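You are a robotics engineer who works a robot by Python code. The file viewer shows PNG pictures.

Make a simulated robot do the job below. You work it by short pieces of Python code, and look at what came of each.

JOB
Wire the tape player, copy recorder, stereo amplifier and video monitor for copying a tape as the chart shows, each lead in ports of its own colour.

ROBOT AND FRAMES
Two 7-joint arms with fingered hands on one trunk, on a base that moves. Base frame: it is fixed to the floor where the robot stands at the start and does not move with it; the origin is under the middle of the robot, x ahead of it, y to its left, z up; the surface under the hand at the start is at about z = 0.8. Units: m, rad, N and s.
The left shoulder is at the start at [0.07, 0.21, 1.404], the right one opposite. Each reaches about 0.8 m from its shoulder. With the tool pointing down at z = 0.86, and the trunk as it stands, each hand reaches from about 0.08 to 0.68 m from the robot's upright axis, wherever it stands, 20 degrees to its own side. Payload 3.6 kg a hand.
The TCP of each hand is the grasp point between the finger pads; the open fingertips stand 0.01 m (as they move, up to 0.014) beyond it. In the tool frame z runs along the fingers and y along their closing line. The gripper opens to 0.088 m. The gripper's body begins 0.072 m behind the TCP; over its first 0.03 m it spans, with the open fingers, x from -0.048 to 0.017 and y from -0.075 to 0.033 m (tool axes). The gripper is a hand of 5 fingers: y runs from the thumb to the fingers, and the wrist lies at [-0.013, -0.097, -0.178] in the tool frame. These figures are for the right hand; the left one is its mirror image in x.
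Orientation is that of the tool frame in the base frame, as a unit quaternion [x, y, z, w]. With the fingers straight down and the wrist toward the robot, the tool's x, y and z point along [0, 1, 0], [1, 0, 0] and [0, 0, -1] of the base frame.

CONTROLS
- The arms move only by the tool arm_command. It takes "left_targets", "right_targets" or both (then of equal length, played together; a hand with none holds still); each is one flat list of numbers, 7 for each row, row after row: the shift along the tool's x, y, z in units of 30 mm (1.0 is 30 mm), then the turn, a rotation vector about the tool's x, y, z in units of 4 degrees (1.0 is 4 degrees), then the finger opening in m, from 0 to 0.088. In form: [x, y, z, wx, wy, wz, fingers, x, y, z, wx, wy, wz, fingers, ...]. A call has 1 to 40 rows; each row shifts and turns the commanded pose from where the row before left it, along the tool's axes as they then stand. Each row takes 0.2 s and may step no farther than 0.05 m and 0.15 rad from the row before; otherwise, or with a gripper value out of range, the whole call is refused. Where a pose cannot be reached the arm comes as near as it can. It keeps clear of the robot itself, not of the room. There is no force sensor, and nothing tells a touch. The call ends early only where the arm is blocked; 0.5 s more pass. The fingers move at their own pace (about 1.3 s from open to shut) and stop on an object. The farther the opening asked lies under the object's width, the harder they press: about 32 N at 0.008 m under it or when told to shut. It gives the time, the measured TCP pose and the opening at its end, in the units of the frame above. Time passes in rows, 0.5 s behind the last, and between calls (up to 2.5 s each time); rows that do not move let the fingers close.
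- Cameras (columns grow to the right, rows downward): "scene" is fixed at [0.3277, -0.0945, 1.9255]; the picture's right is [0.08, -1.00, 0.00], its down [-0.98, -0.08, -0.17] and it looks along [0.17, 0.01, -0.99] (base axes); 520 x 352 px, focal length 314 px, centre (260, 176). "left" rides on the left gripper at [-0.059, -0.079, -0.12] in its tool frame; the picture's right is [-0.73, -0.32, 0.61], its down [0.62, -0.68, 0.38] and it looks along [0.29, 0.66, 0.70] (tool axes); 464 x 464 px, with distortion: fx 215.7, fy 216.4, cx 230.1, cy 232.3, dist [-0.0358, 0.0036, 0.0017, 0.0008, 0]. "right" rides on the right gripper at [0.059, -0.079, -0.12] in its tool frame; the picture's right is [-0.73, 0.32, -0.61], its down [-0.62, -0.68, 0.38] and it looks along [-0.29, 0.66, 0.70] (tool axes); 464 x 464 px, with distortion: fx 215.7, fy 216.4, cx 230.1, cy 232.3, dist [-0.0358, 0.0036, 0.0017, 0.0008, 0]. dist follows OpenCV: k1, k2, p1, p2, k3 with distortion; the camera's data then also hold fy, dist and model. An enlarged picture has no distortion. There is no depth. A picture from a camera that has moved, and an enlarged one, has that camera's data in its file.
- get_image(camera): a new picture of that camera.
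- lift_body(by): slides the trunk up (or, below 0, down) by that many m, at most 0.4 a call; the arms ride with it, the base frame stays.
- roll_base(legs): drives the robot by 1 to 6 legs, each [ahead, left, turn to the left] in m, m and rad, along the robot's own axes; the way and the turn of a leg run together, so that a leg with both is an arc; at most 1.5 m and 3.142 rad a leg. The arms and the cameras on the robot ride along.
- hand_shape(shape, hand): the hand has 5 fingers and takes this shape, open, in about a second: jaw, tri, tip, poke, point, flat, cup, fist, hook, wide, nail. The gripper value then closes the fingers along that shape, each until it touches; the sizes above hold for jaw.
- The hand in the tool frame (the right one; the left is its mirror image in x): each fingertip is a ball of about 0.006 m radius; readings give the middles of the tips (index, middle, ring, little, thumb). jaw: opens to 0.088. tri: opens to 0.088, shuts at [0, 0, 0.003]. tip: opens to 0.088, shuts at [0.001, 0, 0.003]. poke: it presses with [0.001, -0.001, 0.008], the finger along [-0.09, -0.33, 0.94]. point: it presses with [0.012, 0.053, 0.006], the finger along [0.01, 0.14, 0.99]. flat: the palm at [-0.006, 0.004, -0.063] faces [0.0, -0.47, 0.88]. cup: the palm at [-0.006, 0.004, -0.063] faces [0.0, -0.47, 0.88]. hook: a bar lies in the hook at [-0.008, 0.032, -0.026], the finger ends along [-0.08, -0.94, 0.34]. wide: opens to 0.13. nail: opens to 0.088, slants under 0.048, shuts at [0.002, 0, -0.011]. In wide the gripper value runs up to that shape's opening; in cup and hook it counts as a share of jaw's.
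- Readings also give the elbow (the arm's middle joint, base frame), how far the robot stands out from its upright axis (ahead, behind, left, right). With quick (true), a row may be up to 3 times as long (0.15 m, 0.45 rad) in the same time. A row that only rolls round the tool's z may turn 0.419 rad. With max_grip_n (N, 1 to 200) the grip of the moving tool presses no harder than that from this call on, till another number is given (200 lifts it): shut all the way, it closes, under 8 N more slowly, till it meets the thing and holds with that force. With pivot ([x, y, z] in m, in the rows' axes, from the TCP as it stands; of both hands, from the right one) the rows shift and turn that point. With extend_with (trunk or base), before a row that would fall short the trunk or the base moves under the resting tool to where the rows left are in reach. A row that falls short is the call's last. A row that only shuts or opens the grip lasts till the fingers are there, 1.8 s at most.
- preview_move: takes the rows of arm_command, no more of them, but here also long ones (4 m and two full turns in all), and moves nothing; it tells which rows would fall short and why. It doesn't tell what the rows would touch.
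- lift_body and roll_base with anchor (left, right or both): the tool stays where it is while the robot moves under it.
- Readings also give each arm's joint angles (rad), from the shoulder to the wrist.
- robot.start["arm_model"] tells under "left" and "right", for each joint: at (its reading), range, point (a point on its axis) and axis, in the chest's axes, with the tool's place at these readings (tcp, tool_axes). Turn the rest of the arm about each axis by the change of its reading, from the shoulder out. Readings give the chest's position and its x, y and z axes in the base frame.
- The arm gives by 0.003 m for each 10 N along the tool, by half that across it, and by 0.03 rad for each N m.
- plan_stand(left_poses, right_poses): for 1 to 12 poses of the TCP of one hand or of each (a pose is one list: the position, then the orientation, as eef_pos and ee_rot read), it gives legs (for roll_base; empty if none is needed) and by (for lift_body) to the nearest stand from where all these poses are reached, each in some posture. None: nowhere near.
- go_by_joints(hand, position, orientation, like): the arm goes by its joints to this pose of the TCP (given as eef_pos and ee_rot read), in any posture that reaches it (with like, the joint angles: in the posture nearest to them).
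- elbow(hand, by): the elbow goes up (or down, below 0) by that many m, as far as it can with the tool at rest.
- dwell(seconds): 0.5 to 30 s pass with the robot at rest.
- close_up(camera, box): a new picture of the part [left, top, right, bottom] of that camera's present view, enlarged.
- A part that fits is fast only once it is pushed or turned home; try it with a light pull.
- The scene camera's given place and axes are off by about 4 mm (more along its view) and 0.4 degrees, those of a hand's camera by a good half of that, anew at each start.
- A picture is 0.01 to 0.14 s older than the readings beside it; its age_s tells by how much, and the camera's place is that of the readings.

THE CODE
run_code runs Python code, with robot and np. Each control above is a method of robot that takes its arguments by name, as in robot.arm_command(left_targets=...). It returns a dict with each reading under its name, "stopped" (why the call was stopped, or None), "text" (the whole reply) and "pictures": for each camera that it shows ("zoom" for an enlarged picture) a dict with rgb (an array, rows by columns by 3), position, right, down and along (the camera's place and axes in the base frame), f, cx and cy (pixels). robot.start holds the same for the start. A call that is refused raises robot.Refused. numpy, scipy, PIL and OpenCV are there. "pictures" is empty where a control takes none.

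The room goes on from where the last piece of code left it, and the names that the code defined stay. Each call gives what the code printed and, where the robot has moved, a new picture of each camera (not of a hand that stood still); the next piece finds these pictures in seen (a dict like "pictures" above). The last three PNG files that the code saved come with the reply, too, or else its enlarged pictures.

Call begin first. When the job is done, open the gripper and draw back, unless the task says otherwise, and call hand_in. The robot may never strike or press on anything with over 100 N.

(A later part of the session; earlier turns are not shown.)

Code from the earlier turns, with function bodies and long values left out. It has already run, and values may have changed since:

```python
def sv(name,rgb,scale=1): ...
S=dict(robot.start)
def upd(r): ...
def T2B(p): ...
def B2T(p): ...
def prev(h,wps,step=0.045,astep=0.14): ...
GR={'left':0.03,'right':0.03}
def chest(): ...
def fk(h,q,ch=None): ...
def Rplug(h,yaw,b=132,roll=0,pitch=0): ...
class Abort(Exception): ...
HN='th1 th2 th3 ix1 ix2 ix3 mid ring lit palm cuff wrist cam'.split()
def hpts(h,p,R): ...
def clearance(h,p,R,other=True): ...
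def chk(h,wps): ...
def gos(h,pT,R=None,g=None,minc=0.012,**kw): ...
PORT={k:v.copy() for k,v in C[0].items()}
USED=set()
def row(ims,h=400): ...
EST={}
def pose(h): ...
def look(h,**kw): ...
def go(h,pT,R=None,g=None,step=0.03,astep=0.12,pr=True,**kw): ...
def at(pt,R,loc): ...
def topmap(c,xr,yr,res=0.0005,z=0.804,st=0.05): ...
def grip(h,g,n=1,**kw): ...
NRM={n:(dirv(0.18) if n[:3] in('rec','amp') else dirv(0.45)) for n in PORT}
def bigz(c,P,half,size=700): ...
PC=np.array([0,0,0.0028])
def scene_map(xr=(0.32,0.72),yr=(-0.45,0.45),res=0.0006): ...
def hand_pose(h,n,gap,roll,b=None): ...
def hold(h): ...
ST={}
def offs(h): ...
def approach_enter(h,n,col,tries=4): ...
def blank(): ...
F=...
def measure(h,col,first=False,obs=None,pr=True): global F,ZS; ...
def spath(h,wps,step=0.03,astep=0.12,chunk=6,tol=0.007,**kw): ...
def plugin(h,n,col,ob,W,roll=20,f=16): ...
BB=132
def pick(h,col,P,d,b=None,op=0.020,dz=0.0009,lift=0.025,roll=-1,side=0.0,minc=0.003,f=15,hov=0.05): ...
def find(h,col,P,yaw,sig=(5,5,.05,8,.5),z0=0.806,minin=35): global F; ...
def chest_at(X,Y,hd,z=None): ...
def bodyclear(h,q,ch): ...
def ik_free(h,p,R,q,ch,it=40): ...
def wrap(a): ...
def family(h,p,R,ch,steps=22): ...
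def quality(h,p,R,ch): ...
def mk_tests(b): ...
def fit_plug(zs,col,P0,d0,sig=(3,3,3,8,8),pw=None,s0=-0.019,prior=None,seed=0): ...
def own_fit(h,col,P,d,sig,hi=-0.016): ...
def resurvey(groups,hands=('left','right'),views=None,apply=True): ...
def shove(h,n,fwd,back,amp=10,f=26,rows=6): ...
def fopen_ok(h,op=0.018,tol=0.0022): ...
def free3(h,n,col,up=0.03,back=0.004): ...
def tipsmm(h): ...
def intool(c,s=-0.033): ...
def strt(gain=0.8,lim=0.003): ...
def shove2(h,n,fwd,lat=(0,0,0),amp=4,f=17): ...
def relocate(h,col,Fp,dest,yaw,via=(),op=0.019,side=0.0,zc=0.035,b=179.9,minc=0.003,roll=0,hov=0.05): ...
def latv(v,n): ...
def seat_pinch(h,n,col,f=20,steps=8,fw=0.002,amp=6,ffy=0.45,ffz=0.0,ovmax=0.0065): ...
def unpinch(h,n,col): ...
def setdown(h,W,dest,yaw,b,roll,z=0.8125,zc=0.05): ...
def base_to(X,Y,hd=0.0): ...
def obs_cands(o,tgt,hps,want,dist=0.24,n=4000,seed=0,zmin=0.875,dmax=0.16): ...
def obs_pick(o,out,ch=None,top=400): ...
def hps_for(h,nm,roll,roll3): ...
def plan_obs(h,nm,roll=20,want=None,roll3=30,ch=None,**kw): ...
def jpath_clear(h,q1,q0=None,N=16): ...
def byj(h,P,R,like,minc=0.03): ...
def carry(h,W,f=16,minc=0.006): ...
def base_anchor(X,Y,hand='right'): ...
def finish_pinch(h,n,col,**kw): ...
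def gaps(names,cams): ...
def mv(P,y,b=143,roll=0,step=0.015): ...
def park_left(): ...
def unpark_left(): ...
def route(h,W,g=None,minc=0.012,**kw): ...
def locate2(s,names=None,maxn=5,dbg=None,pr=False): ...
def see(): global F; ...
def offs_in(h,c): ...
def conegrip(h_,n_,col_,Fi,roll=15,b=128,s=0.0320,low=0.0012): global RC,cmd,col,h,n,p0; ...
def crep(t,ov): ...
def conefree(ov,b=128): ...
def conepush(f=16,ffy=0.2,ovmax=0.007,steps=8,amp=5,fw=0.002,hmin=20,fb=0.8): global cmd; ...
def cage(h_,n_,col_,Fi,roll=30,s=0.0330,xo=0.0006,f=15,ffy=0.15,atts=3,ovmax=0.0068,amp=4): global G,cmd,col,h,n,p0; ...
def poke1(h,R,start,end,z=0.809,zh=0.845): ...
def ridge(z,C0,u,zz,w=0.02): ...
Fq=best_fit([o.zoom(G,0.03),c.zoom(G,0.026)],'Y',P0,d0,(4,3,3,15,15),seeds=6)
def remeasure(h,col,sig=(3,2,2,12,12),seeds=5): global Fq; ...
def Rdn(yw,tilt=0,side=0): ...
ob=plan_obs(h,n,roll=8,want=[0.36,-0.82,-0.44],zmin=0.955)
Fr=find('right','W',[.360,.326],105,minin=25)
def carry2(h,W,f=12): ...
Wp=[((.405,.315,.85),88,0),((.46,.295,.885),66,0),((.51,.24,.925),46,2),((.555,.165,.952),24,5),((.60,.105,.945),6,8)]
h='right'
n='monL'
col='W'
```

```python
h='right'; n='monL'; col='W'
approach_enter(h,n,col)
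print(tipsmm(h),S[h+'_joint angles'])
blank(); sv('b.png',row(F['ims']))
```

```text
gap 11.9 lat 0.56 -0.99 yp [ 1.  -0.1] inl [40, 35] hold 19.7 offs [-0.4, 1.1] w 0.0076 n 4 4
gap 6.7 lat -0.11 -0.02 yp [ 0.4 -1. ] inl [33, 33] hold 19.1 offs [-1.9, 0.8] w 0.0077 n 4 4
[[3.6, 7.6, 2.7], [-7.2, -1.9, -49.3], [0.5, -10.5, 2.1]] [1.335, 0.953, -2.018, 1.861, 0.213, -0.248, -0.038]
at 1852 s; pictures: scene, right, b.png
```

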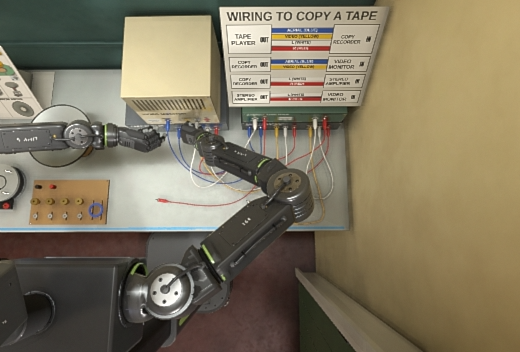

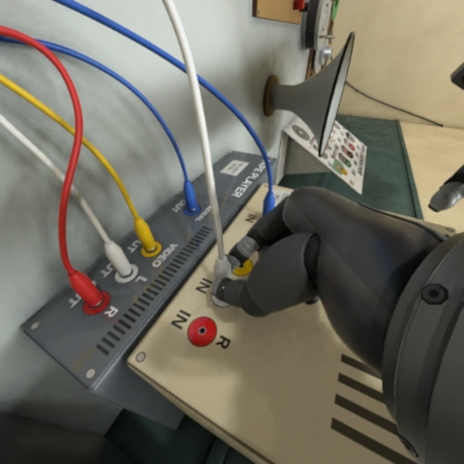

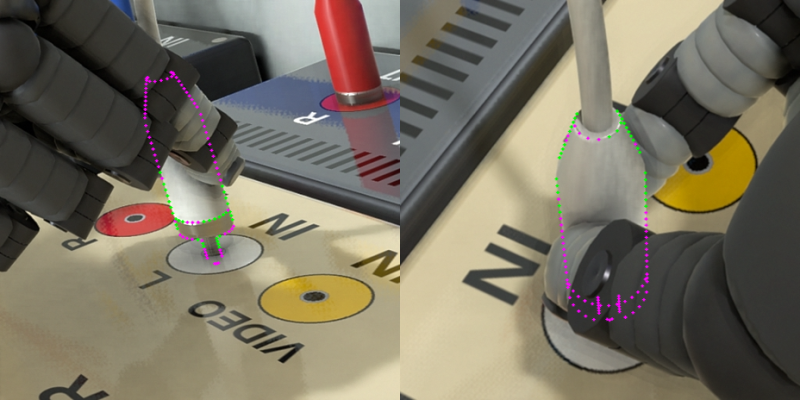

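```python
h='right'; n='monL'; col='W'
ok=seat_pinch(h,n,col,amp=6,ffy=0.25,steps=10,ovmax=.0055)
print(ok,tipsmm(h),clearance(h,*pose(h)))
blank(); sv('b.png',row(F['ims']))
```

```text
gap 5.5 lat -0.21 0.03 yp [ 2.1 -0.3] inl [26, 35] hold 18.5 offs [-0.7, 2.5] w 0.0065 n 4 4
    overdrive 1.4 drift [ 0.  -0.1  0.1]
gap 5.0 lat -0.11 0.10 yp [2.  0.4] inl [25, 37] hold 17.7 offs [-0.2, 0.3] w 0.0066 n 4 4
    overdrive 2.0 drift [0.  0.2 0.4]
gap 4.3 lat -0.13 0.08 yp [1.8 0.7] inl [21, 37] hold 17.1 offs [-0.0, 0.5] w 0.0066 n 4 4
    overdrive 2.8 drift [0.  0.5 0.3]
gap 3.8 lat -0.11 0.08 yp [1.6 0.8] inl [19, 37] hold 16.7 offs [-0.1, 0.5] w 0.0066 n 4 4
    overdrive 3.9 drift [0.  0.7 0. ]
gap 1.9 lat -0.12 0.04 yp [ 0.9 -0.3] inl [18, 40] hold 16.4 offs [-0.1, 0.5] w 0.0069 n 4 4
    overdrive 3.6 drift [0.  0.9 0.2]
gap -0.8 lat -0.00 -0.11 yp [ 0.7 -1.8] inl [13, 36] hold 16.8 offs [0.0, 1.4] w 0.0063 n 4 4
    overdrive 3.3 drift [0.  1.  0.6]
True [[0.4, 7.2, 4.0], [-7.0, -2.0, -49.7], [0.0, -8.8, 2.3]] (0.01967011074156367, 'left:lit')
at 1865 s; pictures: scene, right, b.png
```

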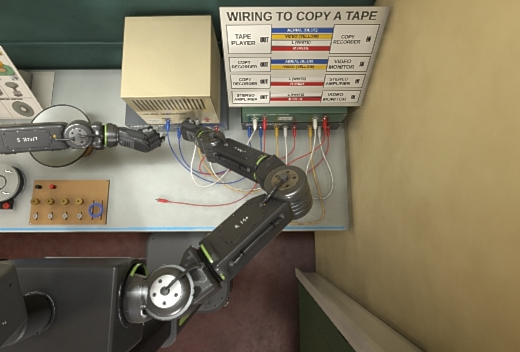

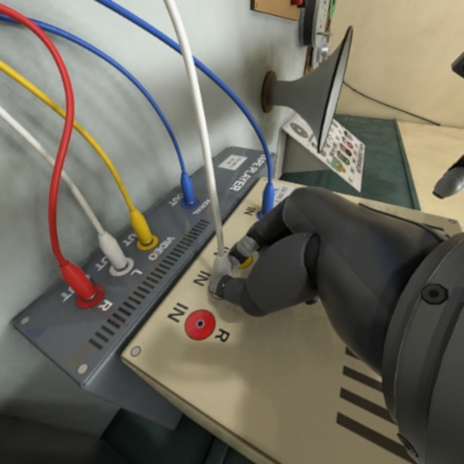

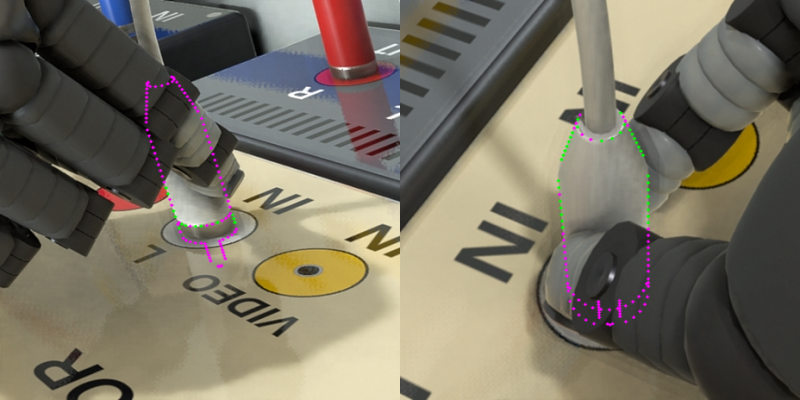

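```python
h='right'; n='monL'; col='W'
e=np.clip(0.85*latv((F['d']-NRM[n])*(hold(h)+0.005),n),-0.001,0.001)
shove2(h,n,0.001,e*0.5,amp=3,f=20); ST['cmd']+=0.001; measure(h,col)
Fi=unpinch(h,n,col); o=look('left',maxn=4)
blank(); sv('b.png',row(F['ims']+[bigz(o,PORT[n]-[0.003,0,0],0.014)[1]]))
```

```text
gap -0.5 lat -0.18 0.06 yp [ 0.7 -0.3] inl [17, 37] hold 16.9 offs [-0.2, 1.5] w 0.0063 n 4 4
right grip 0.02 ix [0.0002, 0.0142, 0.0029] th [0.0004, -0.0158, 0.0018]
monL free: gap -0.1 yp [ 0.7 -0.2] inl [62, 71]
at 1870 s; pictures: scene, right, b.png
```

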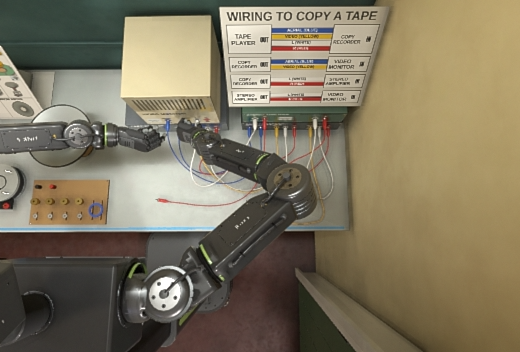

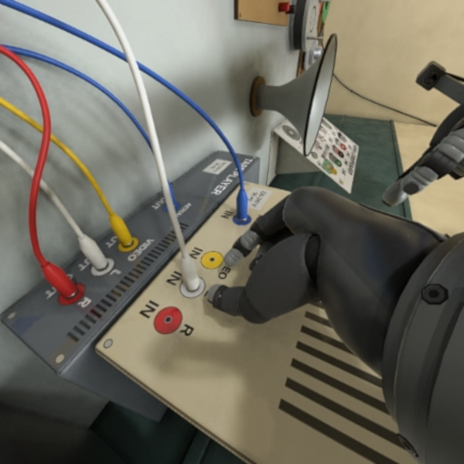

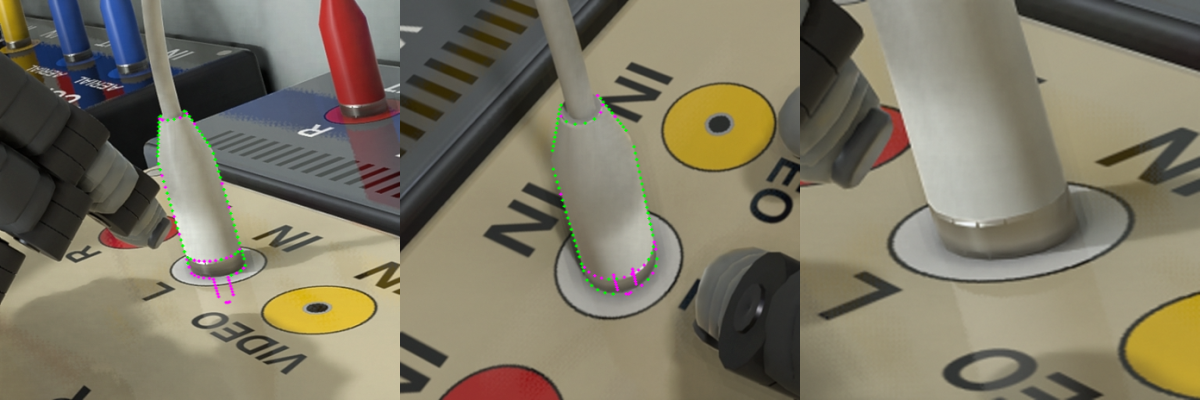

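```python
USED.add('monL')
h='right'
gos(h,(.60,.09,1.0),Rplug(h,0,roll=8),pr=False,step=0.02)
gos('left',(.575,.36,1.05),Rplug('left',-42,roll=10),pr=True)
byj(h,(.42,.03,.95),Rplug(h,25),[-0.5,1.2,-0.2,2.2,-1.0,0.5,0.5],minc=0.02)
o=look('left',maxn=4); c=look(h,maxn=4)
blank(); sv('b.png',scene_map((0.32,0.72),(-0.40,0.42),0.0006)); sv('c.png',o.zoom(np.array([.5,.12,.85]),0.16)['rgb'],1.5)
for yw,P in ((78,(.424,.22,.807)),(50,(.41,.19,.807))):
    Pp,rr=hpts(h,T2B(P),Rplug(h,yw)); print(yw); print([(HN[i],Pp[i].round(3).tolist(),rr[i]) for i in range(len(rr))])
```

```text
left at [0.58  0.363 1.051] q [ 1.83  0.98 -2.26  2.09 -0.82  0.35  0.85] elb [0.39 0.71 1.33]
joint path True [-1.12  1.32  0.28  2.24 -0.88  0.45  0.4 ] (0.03817394982254253, 'frame', np.float64(1.0))
right [0.419 0.031 0.95 ] [-1.1, 1.265, 0.29, 2.255, -0.974, 0.492, 0.468] [ 0.14 -0.24  1.23] None
78
[('th1', [0.441, 0.201, 0.82], np.float64(0.009)), ('th2', [0.441, 0.178, 0.84], np.float64(0.018)), ('th3', [0.45, 0.15, 0.871], np.float64(0.022)), ('ix1', [0.401, 0.21, 0.82], np.float64(0.008)), ('ix2', [0.392, 0.185, 0.84], np.float64(0.012)), ('ix3', [0.411, 0.159, 0.857], np.float64(0.014)), ('mid', [0.394, 0.2, 0.846], np.float64(0.01)), ('ring', [0.399, 0.207, 0.858], np.float64(0.01)), ('lit', [0.408, 0.211, 0.871], np.float64(0.009)), ('palm', [0.42, 0.179, 0.889], np.float64(0.014)), ('cuff', [0.464, 0.122, 0.904], np.float64(0.04)), ('wrist', [0.493, 0.079, 0.936], np.float64(0.06)), ('cam', [0.479, 0.069, 0.846], np.float64(0.026))]
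50
[('th1', [0.417, 0.165, 0.82], np.float64(0.009)), ('th2', [0.405, 0.145, 0.84], np.float64(0.018)), ('th3', [0.4, 0.116, 0.871], np.float64(0.022)), ('ix1', [0.385, 0.191, 0.82], np.float64(0.008)), ('ix2', [0.365, 0.174, 0.84], np.float64(0.012)), ('ix3', [0.37, 0.142, 0.857], np.float64(0.014)), ('mid', [0.375, 0.187, 0.846], np.float64(0.01)), ('ring', [0.382, 0.191, 0.858], np.float64(0.01)), ('lit', [0.391, 0.189, 0.871], np.float64(0.009)), ('palm', [0.388, 0.156, 0.889], np.float64(0.014)), ('cuff', [0.399, 0.084, 0.904], np.float64(0.04)), ('wrist', [0.405, 0.033, 0.936], np.float64(0.06)), ('cam', [0.388, 0.031, 0.846], np.float64(0.026))]
at 1878 s; pictures: scene, right, left, b.png, c.png
```

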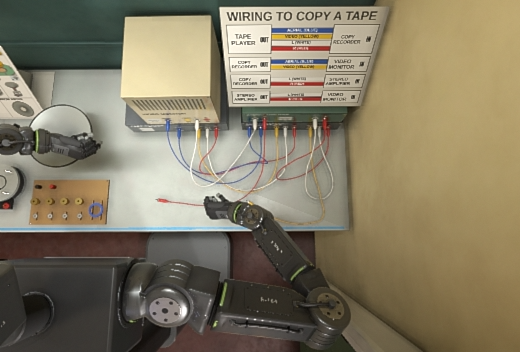

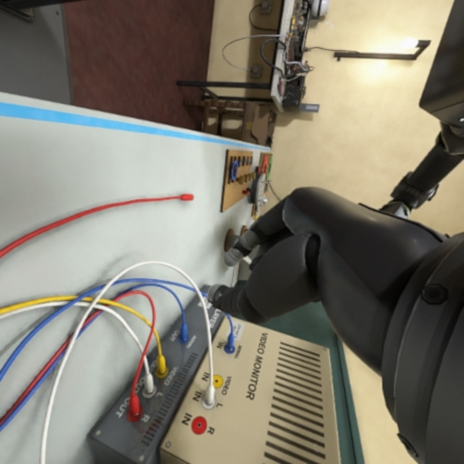

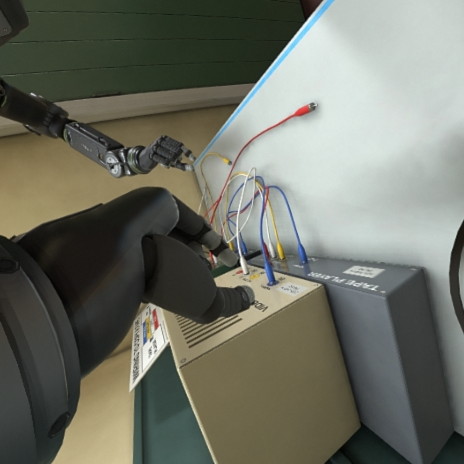

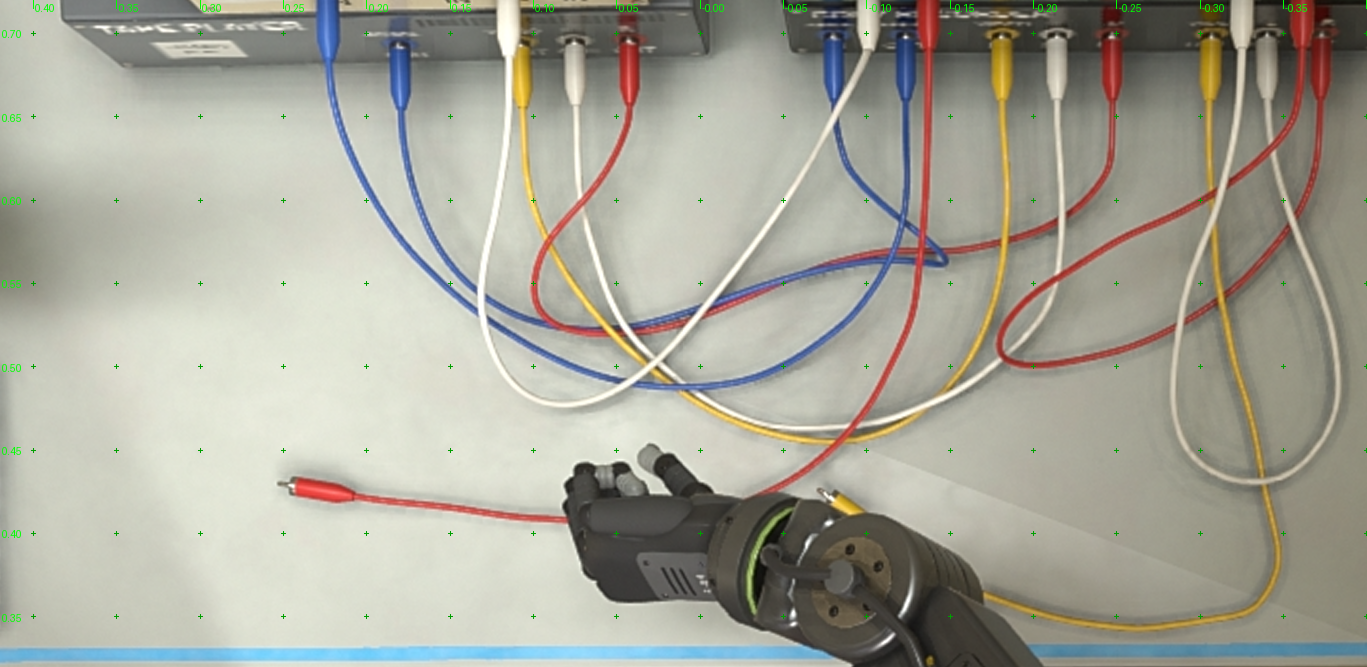

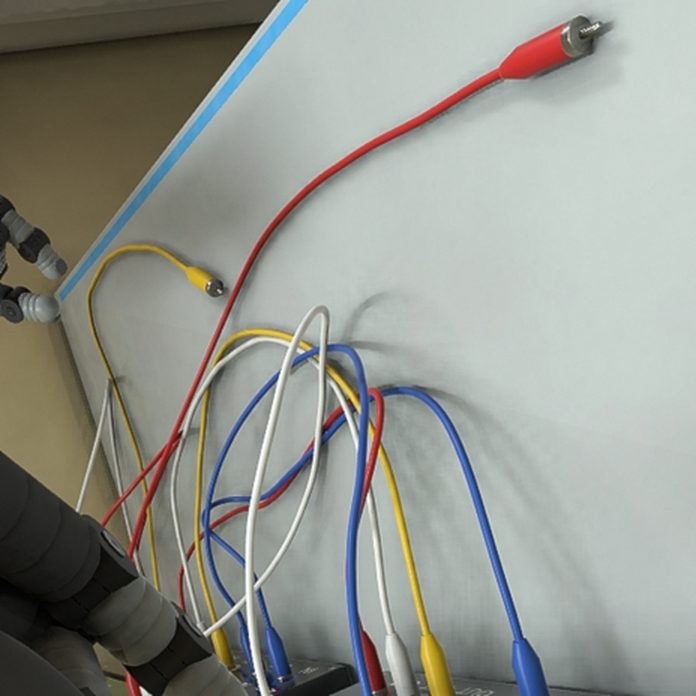

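```python
h='right'
Rk=Rdn(35,12)
for P in ((.434,.165,.88),(.434,.165,.81),(.36,.16,.81)):
    v,q=quality(h,T2B(P),Rk,chest()); print(P,round(v,2),q.round(2),B2T(fk(h,q)[2][3]).round(2),clearance(h,T2B(P),Rk))
Pp,rr=hpts(h,T2B((.434,.165,.81)),Rk); print([(HN[i],Pp[i].round(3).tolist()) for i in range(len(rr))])
```

```text
(0.434, 0.165, 0.88) 0.17 [-0.55  0.38 -0.32  2.3   0.27 -0.81 -0.18] [ 0.07 -0.05  1.04] (0.08619680650750318, 'table:th1')
(0.434, 0.165, 0.81) 0.17 [-0.52  0.37 -0.36  2.05  0.29 -0.59 -0.22] [ 0.08 -0.05  1.03] (0.01619680650750322, 'table:th1')
(0.36, 0.16, 0.81) -0.07 [-0.84  0.06 -0.12  2.13  0.61 -0.6  -0.89] [-0.01  0.04  1.07] (0.01619680650750322, 'table:th1')
[('th1', [0.414, 0.151, 0.825]), ('th2', [0.405, 0.145, 0.854]), ('th3', [0.389, 0.128, 0.89]), ('ix1', [0.447, 0.174, 0.834]), ('ix2', [0.443, 0.175, 0.866]), ('ix3', [0.418, 0.16, 0.888]), ('mid', [0.453, 0.164, 0.859]), ('ring', [0.459, 0.15, 0.861]), ('lit', [0.459, 0.135, 0.864]), ('palm', [0.435, 0.124, 0.892]), ('cuff', [0.371, 0.105, 0.925]), ('wrist', [0.333, 0.079, 0.964]), ('cam', [0.309, 0.153, 0.917])]
at 1878 s; pictures: none, as the robot has not moved
```

```python
h='right'
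for yw,tl in ((60,12),(75,12),(90,12),(75,25)):
    Rk=Rdn(yw,tl); print(yw,tl,B2T(Rk@[-0.09,-0.33,0.94]).round(2))
    for P in ((.434,.165,.88),(.434,.165,.81),(.36,.16,.81)):
        v,q=quality(h,T2B(P),Rk,chest()); print('  ',P,round(v,2),q.round(2),B2T(fk(h,q)[2][3]).round(2))
Pp,rr=hpts(h,T2B((.434,.165,.81)),Rdn(75,12)); print([(HN[i],Pp[i].round(3).tolist()) for i in range(len(rr))])
```

```text
60 12 [ 0.01 -0.16 -0.99]
   (0.434, 0.165, 0.88) 0.3 [ 1.11  1.01 -2.16  2.21 -0.34 -0.45  1.31] [ 0.36 -0.19  1.2 ]
   (0.434, 0.165, 0.81) 0.51 [-0.01  0.87 -0.94  1.97  0.66 -0.4  -0.21] [ 0.21 -0.17  1.08]
   (0.36, 0.16, 0.81) 0.21 [-0.55  0.67 -0.46  2.09  0.8  -0.53 -0.72] [ 0.09 -0.13  1.07]
75 12 [ 0.05 -0.15 -0.99]
   (0.434, 0.165, 0.88) 0.38 [ 0.87  1.07 -1.8   2.13  0.76 -0.26  0.  ] [ 0.33 -0.2   1.18]
   (0.434, 0.165, 0.81) 0.62 [ 0.66  0.96 -1.69  1.89  0.98 -0.16 -0.33] [ 0.32 -0.18  1.14]
   (0.36, 0.16, 0.81) 0.38 [ 0.07  1.01 -1.18  2.04  0.87 -0.3  -0.52] [ 0.22 -0.19  1.11]
90 12 [ 0.09 -0.13 -0.99]
   (0.434, 0.165, 0.88) 0.47 [ 0.9   1.03 -1.75  2.04  1.62 -0.38 -0.96] [ 0.34 -0.2   1.18]
   (0.434, 0.165, 0.81) 0.71 [ 0.36  0.89 -1.2   1.81  1.57 -0.59 -1.21] [ 0.28 -0.17  1.1 ]
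   (0.36, 0.16, 0.81) 0.53 [ 0.8   0.98 -1.97  1.98  1.4  -0.13 -0.91] [ 0.33 -0.19  1.16]
75 25 [ 0.11  0.07 -0.99]
   (0.434, 0.165, 0.88) 0.48 [ 0.72  1.11 -1.72  2.03 -0.17  0.11  0.85] [ 0.3  -0.21  1.17]
   (0.434, 0.165, 0.81) 0.74 [ 0.67  0.96 -1.78  1.77  0.35  0.23  0.27] [ 0.32 -0.18  1.14]
   (0.36, 0.16, 0.81) 0.5 [ 0.52  1.04 -1.79  1.91  0.78  0.23 -0.29] [ 0.28 -0.2   1.14]
[('th1', [0.428, 0.141, 0.825]), ('th2', [0.425, 0.131, 0.854]), ('th3', [0.424, 0.108, 0.89]), ('ix1', [0.438, 0.18, 0.834]), ('ix2', [0.434, 0.178, 0.866]), ('ix3', [0.425, 0.15, 0.888]), ('mid', [0.449, 0.176, 0.859]), ('ring', [0.462, 0.17, 0.861]), ('lit', [0.472, 0.158, 0.864]), ('palm', [0.461, 0.134, 0.892]), ('cuff', [0.424, 0.079, 0.925]), ('wrist', [0.412, 0.034, 0.964]), ('cam', [0.346, 0.075, 0.917])]
at 1878 s; pictures: none, as the robot has not moved
```

```python
h='right'; Rk=Rdn(75,25)
byj(h,(.415,.17,.90),Rk,[0.72,1.11,-1.72,2.1,-0.17,0.11,0.85],minc=0.02)
upd(robot.hand_shape(shape='poke',hand=h)); grip(h,0.0); tv=np.array(S[h+'_fingertips'][0]); print(tv)
pts=[(.432,.172,.84),(.432,.172,.808),(.358,.165,.808)]
print(prev(h,[(T2B(at(p_,Rk,tv)),Rk,GR[h]) for p_ in pts]))
gos(h,at(pts[0],Rk,tv),Rk,pr=False,minc=0.004,step=0.02)
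go(h,at([.432,.172,.815],Rk,tv),Rk,pr=False,step=0.008)
o=look('left',maxn=4); z=o.zoom(np.array([.43,.18,.82]),0.05)
c=look(h,maxn=4); print(c.n,o.n)
blank(); sv('b.png',z['rgb'],1.5)
```

```text
joint path True [ 0.74  1.15 -1.74  2.15 -0.18  0.04  0.85] (0.032902081668470584, 'frame', np.float64(0.0))
right [0.415 0.171 0.9  ] [0.698, 1.161, -1.709, 2.154, -0.347, 0.04, 0.998] [ 0.29 -0.22  1.18] None
right grip 0.0001 ix [0.0016, 0.001, 0.0028] th [0.0052, -0.0031, -0.0339]
[0.0016 0.001  0.0028]
every row is in reach
right fingertips at the last pose, as now bent (base frame): [[0.345, 0.191, 0.808], [0.351, 0.168, 0.844], [0.363, 0.161, 0.85], [0.372, 0.155, 0.855], [0.339, 0.173, 0.84]]
0 2
at 1887 s; pictures: scene, right, b.png
```

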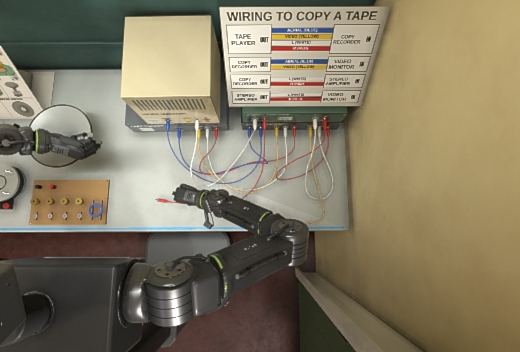

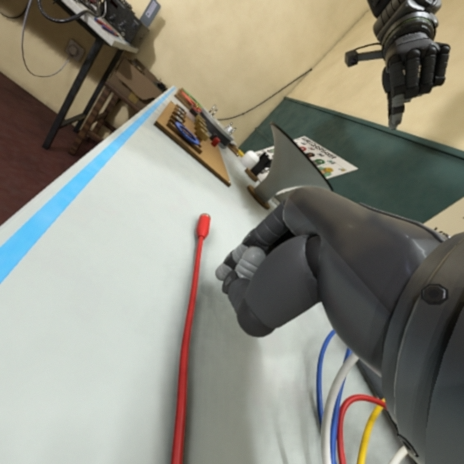

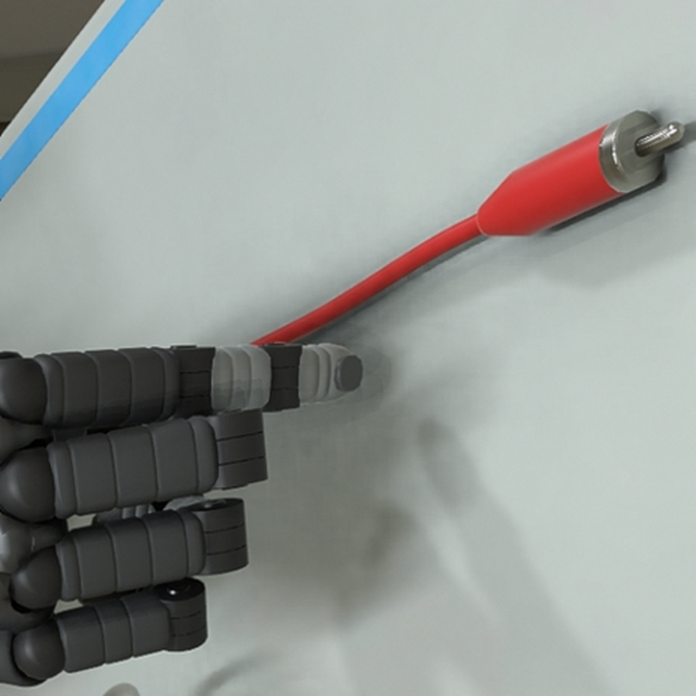

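```python
h='right'
go(h,at([.432,.172,.8078],Rk,tv),Rk,pr=False,step=0.004)
go(h,at([.362,.168,.8078],Rk,tv),Rk,pr=False,step=0.005)
o=look('left',maxn=4); z1=o.zoom(np.array([.39,.2,.81]),0.07)
go(h,at([.368,.168,.810],Rk,tv),Rk,pr=False,step=0.004); go(h,at([.37,.16,.87],Rk,tv),Rk,pr=False,step=0.015)
z2=look('left',maxn=4).zoom(np.array([.39,.2,.81]),0.07)
blank(); sv('b.png',row([z1['rgb'],z2['rgb']],464)); sv('c.png',topmap(z2,(0.32,0.48),(0.08,0.30),0.0003,z=0.806,st=0.02))
```

```text
at 1894 s; pictures: scene, right, b.png, c.png
```

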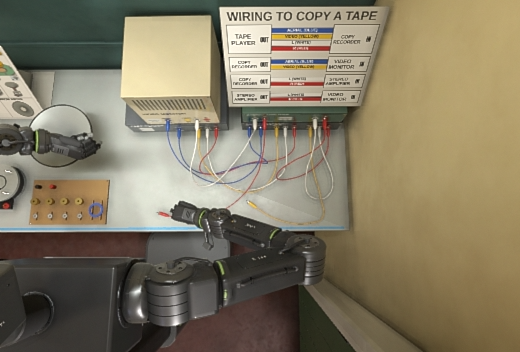

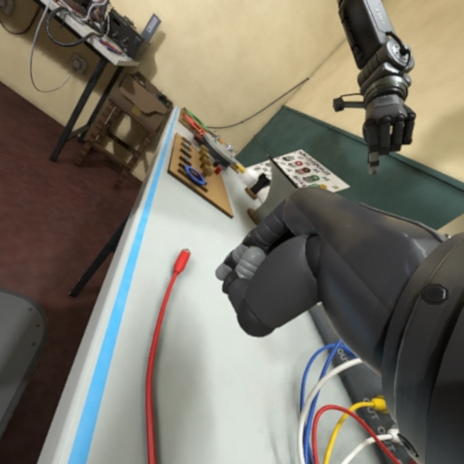

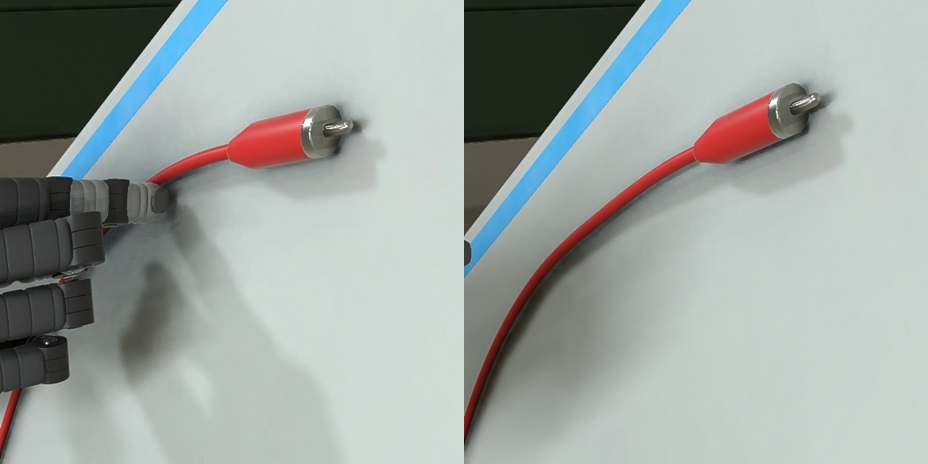

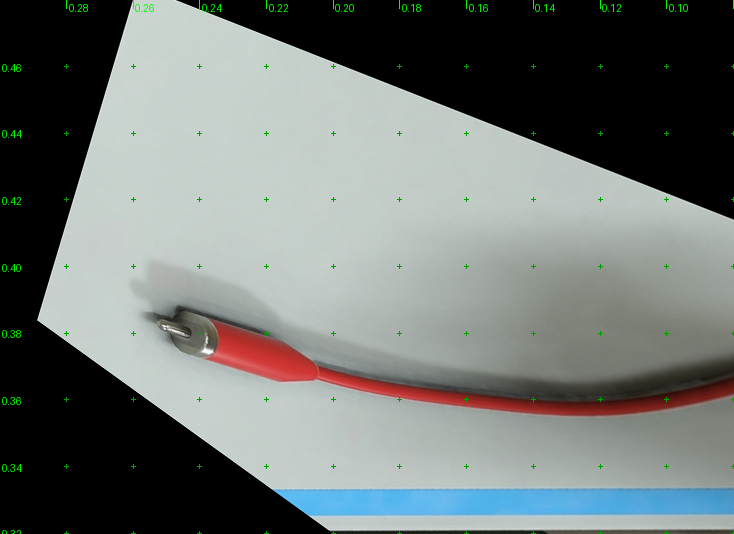

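```python
h='right'; n='monR'; col='R'
gos(h,(.375,.19,.90),Rdn(75,25),pr=False)
upd(robot.hand_shape(shape='tip',hand=h)); grip(h,0.019)
W=[((.372,.205,.88),73,132,0)]
print(prev(h,[(T2B(p),Rplug(h,y,b=b,roll=r_),0.019) for p,y,b,r_ in W]))
route(h,W,g=0.019,step=0.02)
Fl=find('left','R',[.380,.243],73,minin=25)
Fr=find('right','R',[.380,.243],73,minin=25)
ob=plan_obs(h,n,roll=0,want=[0.36,-0.80,-0.48],zmin=0.96)
blank(); sv('b.png',Fr['ims'][0])
```

```text
right grip 0.0195 ix [0.0009, 0.0142, 0.0033] th [0.0005, -0.015, 0.0021]
every row is in reach
right fingertips at the last pose, as now bent (base frame): [[0.341, 0.239, 0.877], [0.352, 0.209, 0.912], [0.355, 0.213, 0.927], [0.357, 0.215, 0.938], [0.369, 0.233, 0.879]]
right q [ 0.99  0.92 -1.97  2.02 -1.03  0.56  0.36] elb [ 0.37 -0.17  1.17] (0.15140787957717722, 'table')
found [0.3808 0.2442 0.806 ] [72.8  0. ] [67] n 2 raw z,pitch [0.806 0.3  ]
found [0.3818 0.247  0.806 ] [72.8  0. ] [87] n 0 raw z,pitch [ 0.806 -0.   ]
obs [0.602 0.137 1.064] [-42.89  -0.88 -10.1    0.29 349.5  270.11] [ 0.38 -0.77 -0.51] [ 1.54  0.4  -1.96  1.78 -0.71  0.08  0.93]
at 1901 s; pictures: scene, right, b.png
```

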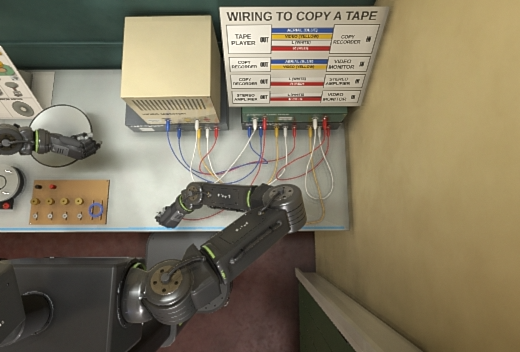

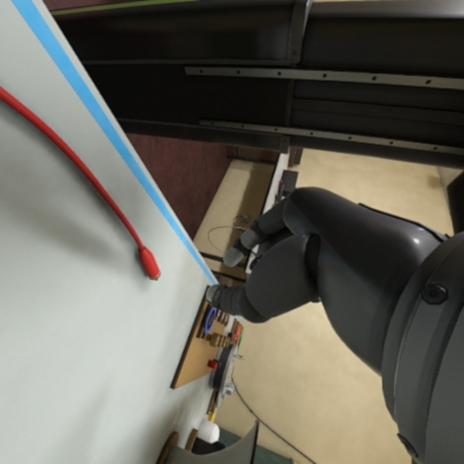

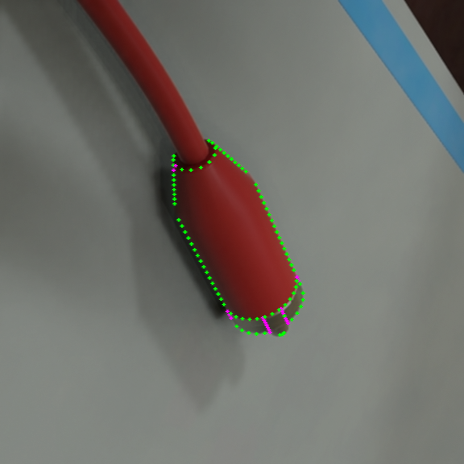

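```python
h='right'; n='monR'; col='R'
pick(h,col,Fr['P'],Fr['d'],op=.019,dz=.0004,lift=0.02,f=12)
c,o=remeasure(h,col,sig=(2,1.5,1.5,7,9))
print(offs(h))
blank(); sv('b.png',row(Fq['ims']))
for rl in (8,0,-8):
    hp=hand_pose(h,n,0.0,rl); Pp,rr=hpts(h,*hp)
    A=PORT['monL']; seg=np.array([A-NRM['monL']*s for s in np.linspace(0,0.07,36)]); rad=np.where(np.linspace(0,0.07,36)<0.03,0.0058,0.003)
    D=np.linalg.norm(Pp[:,None]-seg[None],axis=2)-rr[:,None]-rad[None]
    print(rl,[(HN[i],round(D[i].min()*1000,1)) for i in range(3,9)],quality(h,hp[0],hp[1],chest())[0])
```

```text
pick err [ 1.7 -0.3  0.8] n 0 inl [43] thumb x -0.001
pick err [ 1.1 -0.2  0.2] n 0 inl [46] thumb x -0.001
right grip 0.0142 ix [0.0005, 0.0119, 0.002] th [-0.0005, -0.0091, 0.0025]
right grip 0.0121 ix [0.0011, 0.0108, 0.004] th [0.0003, -0.008, 0.0017]
lifted w 0.0116 offs [-0.5, 2.0] inl [31] dx [-0.1  1.  -0.7  2.6  1.9]
plug [0.3797 0.2457 0.827 ] [75.6  3.8] [35, 28] G [0.3753 0.2261 0.8257] hold 20.1 n 0 2 w 0.0116 [[1.6, 10.1, 3.0], [-7.2, -2.2, -48.6], [-1.1, -9.9, 2.2]]
[-1.2, 1.3]
8 [('ix1', np.float64(4.9)), ('ix2', np.float64(16.0)), ('ix3', np.float64(42.1)), ('mid', np.float64(24.1)), ('ring', np.float64(35.0)), ('lit', np.float64(49.4))] 0.6917847109445687
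0 [('ix1', np.float64(8.1)), ('ix2', np.float64(20.4)), ('ix3', np.float64(45.9)), ('mid', np.float64(28.5)), ('ring', np.float64(39.3)), ('lit', np.float64(53.7))] 0.742169447223477
-8 [('ix1', np.float64(11.2)), ('ix2', np.float64(24.7)), ('ix3', np.float64(49.5)), ('mid', np.float64(32.9)), ('ring', np.float64(43.5)), ('lit', np.float64(57.9))] 0.8016004198899751
at 1907 s; pictures: scene, right, b.png
```

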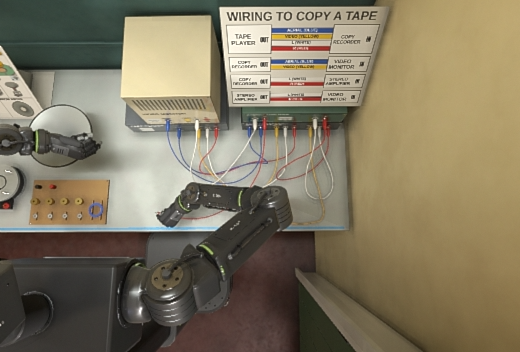

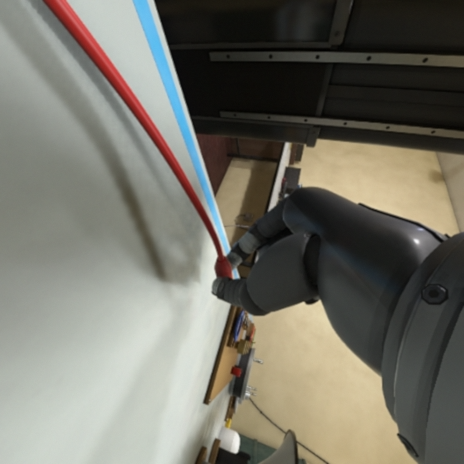

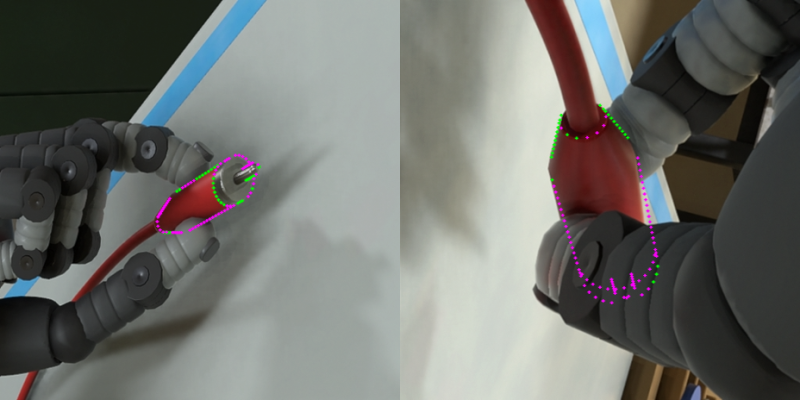

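```python
h='right'; n='monR'; col='R'
grip(h,0.0,n=2,max_grip_n=14)
Wp=[((.40,.225,.85),66,0),((.44,.205,.895),55,0),((.49,.165,.94),40,0),((.545,.11,.968),22,0),((.595,.068,.955),5,0)]
hp0=hand_pose(h,n,0.03,-3); hp1=hand_pose(h,n,-0.004,-3)
print(prev(h,[(T2B(p),Rplug(h,y,b=BB,roll=r_),0) for p,y,r_ in Wp]+[(hp0[0],hp0[1],0),(hp1[0],hp1[1],0)]))
ok=carry2(h,Wp,f=13)
c=look(h,maxn=4); p,R=c.tool(); G=B2T(p+R@PC)
blank(); sv('b.png',c.zoom(G,0.026)['rgb']); sv('c.png',scene_map((0.32,0.72),(-0.40,0.42),0.0006))
```

```text
right grip 0.0117 ix [0.0019, 0.0103, 0.0028] th [-0.0004, -0.0093, 0.0014]
every row is in reach
right fingertips at the last pose, as now bent (base frame): [[0.658, 0.126, 0.928], [0.626, 0.107, 0.968], [0.632, 0.105, 0.982], [0.635, 0.104, 0.992], [0.66, 0.106, 0.928]]
[0.4   0.225 0.85 ] w 0.0112 [1.3, 10.7, 2.9] [-0.4, -9.3, 1.4] q [ 0.89  0.83 -1.9   1.88 -0.96  0.48  0.34]
[0.44  0.205 0.895] w 0.0112 [1.3, 10.7, 2.9] [-0.4, -9.3, 1.4] q [ 0.99  0.96 -1.89  2.   -0.96  0.39  0.49]
[0.49  0.165 0.94 ] w 0.0112 [1.3, 10.7, 2.9] [-0.4, -9.3, 1.4] q [ 1.13  1.12 -1.92  2.12 -0.97  0.25  0.7 ]
[0.545 0.11  0.968] w 0.0112 [1.3, 10.7, 2.9] [-0.4, -9.3, 1.4] q [ 1.28  1.23 -1.99  2.13 -0.97  0.13  0.9 ]
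[0.595 0.068 0.955] w 0.0112 [1.3, 10.7, 2.9] [-0.4, -9.3, 1.4] q [ 1.43  1.18 -2.2   2.04 -0.88 -0.14  1.  ]
at 1915 s; pictures: scene, right, b.png, c.png
```

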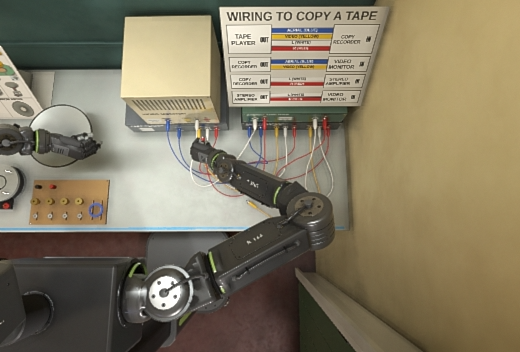

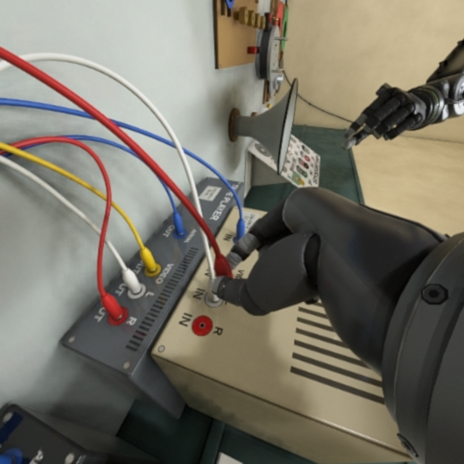

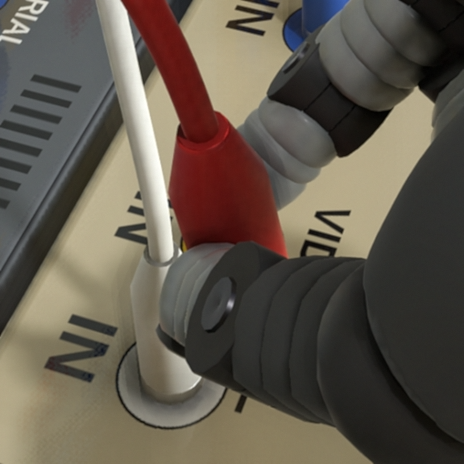

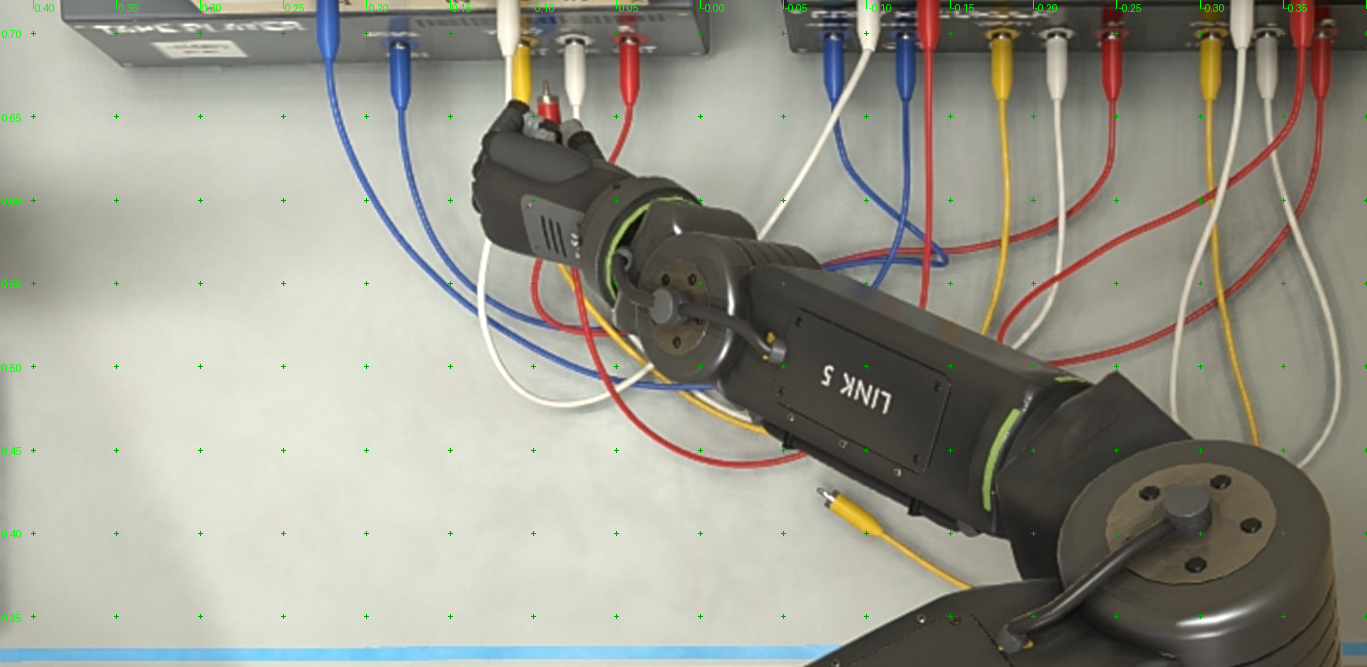

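```python
h='right'; n='monR'; col='R'
print(prev('left',[(ob[1],ob[2],GR['left'])]))
plugin(h,n,col,ob,[((.612,.061,.942),0,-3)],roll=-3,f=14)
blank(); sv('b.png',row(F['ims']))
```

```text
every row is in reach
left fingertips at the last pose, as now bent (base frame): [[0.58, 0.17, 1.061], [0.566, 0.206, 1.09], [0.569, 0.208, 1.106], [0.57, 0.208, 1.117], [0.599, 0.196, 1.061]]
w 0.0101 q [1.117, 1.138, -1.834, 1.876, -1.051, -0.063, 1.178]
gap 31.9 lat 0.72 6.80 yp [2.1 7.6] inl [53, 29] hold 19.9 offs [-0.4, 2.4] w 0.0103 n 4 4
at 1919 s; pictures: scene, right, left, b.png
```

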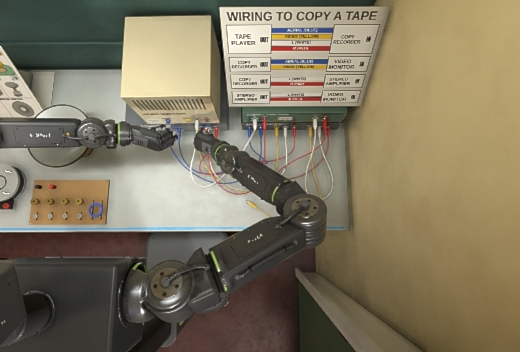

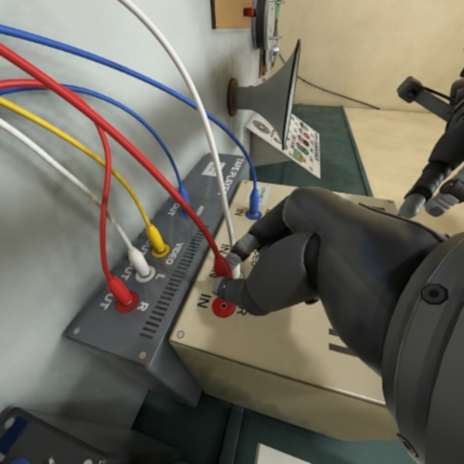

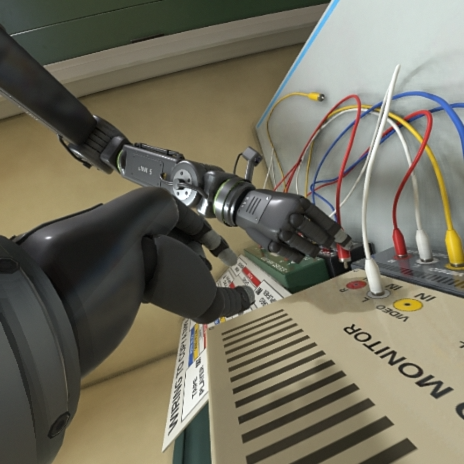

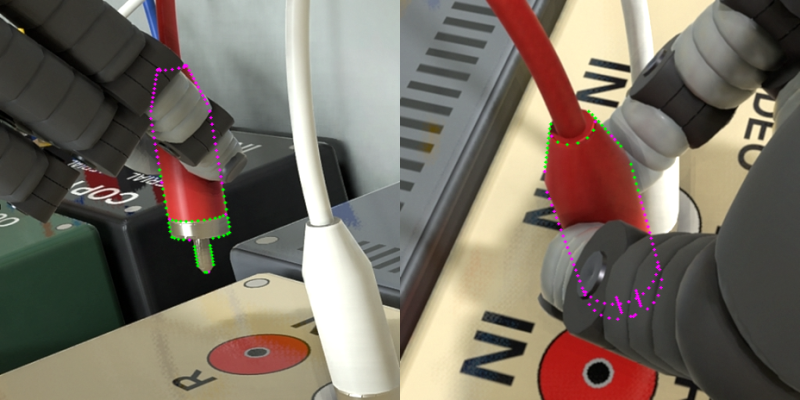

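```python
h='right'; n='monR'; col='R'
approach_enter(h,n,col)
print(tipsmm(h),S[h+'_joint angles'])
blank(); sv('b.png',row(F['ims']))
```

```text
gap 12.8 lat 0.62 -0.98 yp [0.5 0.1] inl [46, 31] hold 19.3 offs [-0.2, 1.0] w 0.0106 n 4 4
gap 7.3 lat 0.02 -0.02 yp [-1.1  0.2] inl [30, 31] hold 18.3 offs [-0.4, 1.1] w 0.0115 n 4 4
[[1.6, 9.2, 3.1], [-7.2, -2.2, -48.6], [0.5, -9.4, 2.1]] [1.309, 1.037, -1.986, 1.759, -0.906, 0.04, 1.25]
at 1923 s; pictures: scene, right, b.png
```

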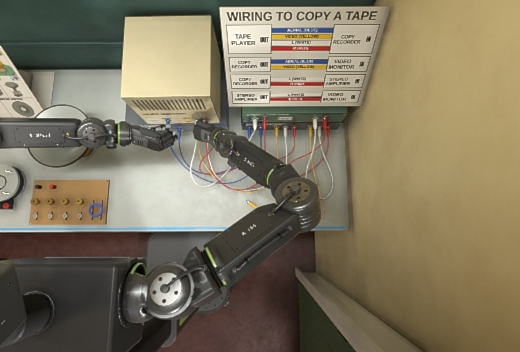

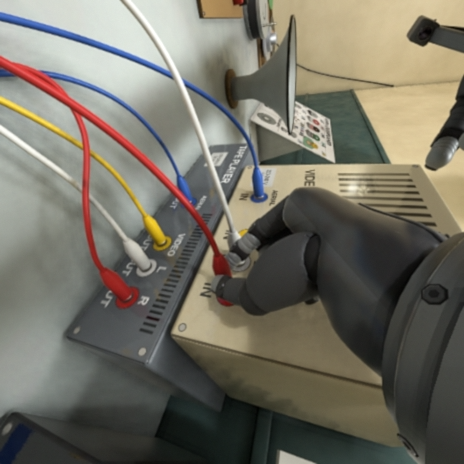

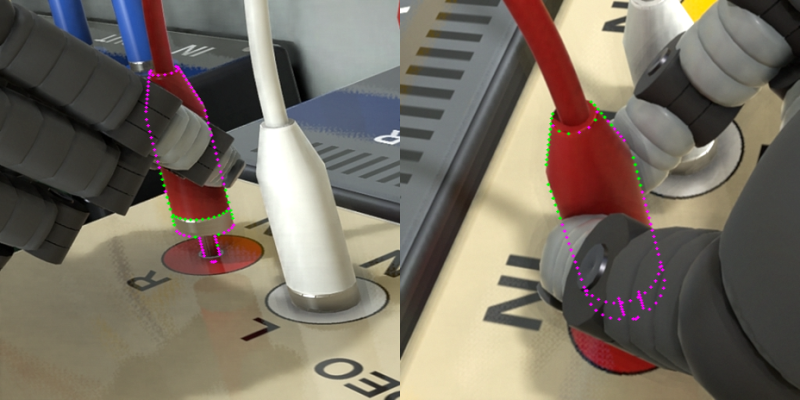

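```python
h='right'; n='monR'; col='R'
ok=seat_pinch(h,n,col,amp=6,ffy=0.25,steps=10,ovmax=.0055)
print(ok,tipsmm(h),clearance(h,*pose(h)))
blank(); sv('b.png',row(F['ims']))
```

```text
gap 6.2 lat -0.16 -0.16 yp [-2.1 -1.4] inl [32, 30] hold 18.0 offs [-0.5, 0.7] w 0.0089 n 4 4
    overdrive 1.8 drift [-0.   0.9  0.4]
gap 5.3 lat 0.16 -0.05 yp [ 3.7 -2.4] inl [31, 35] hold 17.7 offs [-0.3, 2.8] w 0.009 n 4 4
    overdrive 2.6 drift [ 0.  -0.2  1. ]
gap 4.6 lat -0.05 -0.11 yp [3.1 0.7] inl [28, 38] hold 16.9 offs [1.4, 0.7] w 0.0086 n 4 4
    overdrive 3.2 drift [ 0.  -0.3  0.7]
gap 4.0 lat 0.05 -0.15 yp [5.1 0.5] inl [27, 39] hold 16.2 offs [-0.6, 1.6] w 0.0086 n 4 4
    overdrive 3.8 drift [ 0.1 -0.8  0.2]
gap 3.9 lat 0.23 -0.10 yp [0.3 0.6] inl [23, 37] hold 14.4 offs [0.4, 0.9] w 0.0084 n 4 4
    overdrive 4.0 drift [ 0.  -0.2  1. ]
gap 3.0 lat -0.18 -0.20 yp [-3.6 -0.9] inl [23, 33] hold 13.5 offs [0.8, 2.2] w 0.009 n 4 4
    overdrive 4.2 drift [0.  0.7 0.5]
gap 1.5 lat -0.26 -0.15 yp [-1.3 -0. ] inl [25, 39] hold 13.0 offs [0.1, 2.4] w 0.008 n 4 4
    overdrive 4.2 drift [ 0.  -0.  -0.1]
False [[1.2, 7.3, 1.8], [-7.2, -2.2, -48.6], [-0.6, -5.8, 0.3]] (0.008360571892070743, 'left:lit')
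at 1939 s; pictures: scene, right, b.png
```

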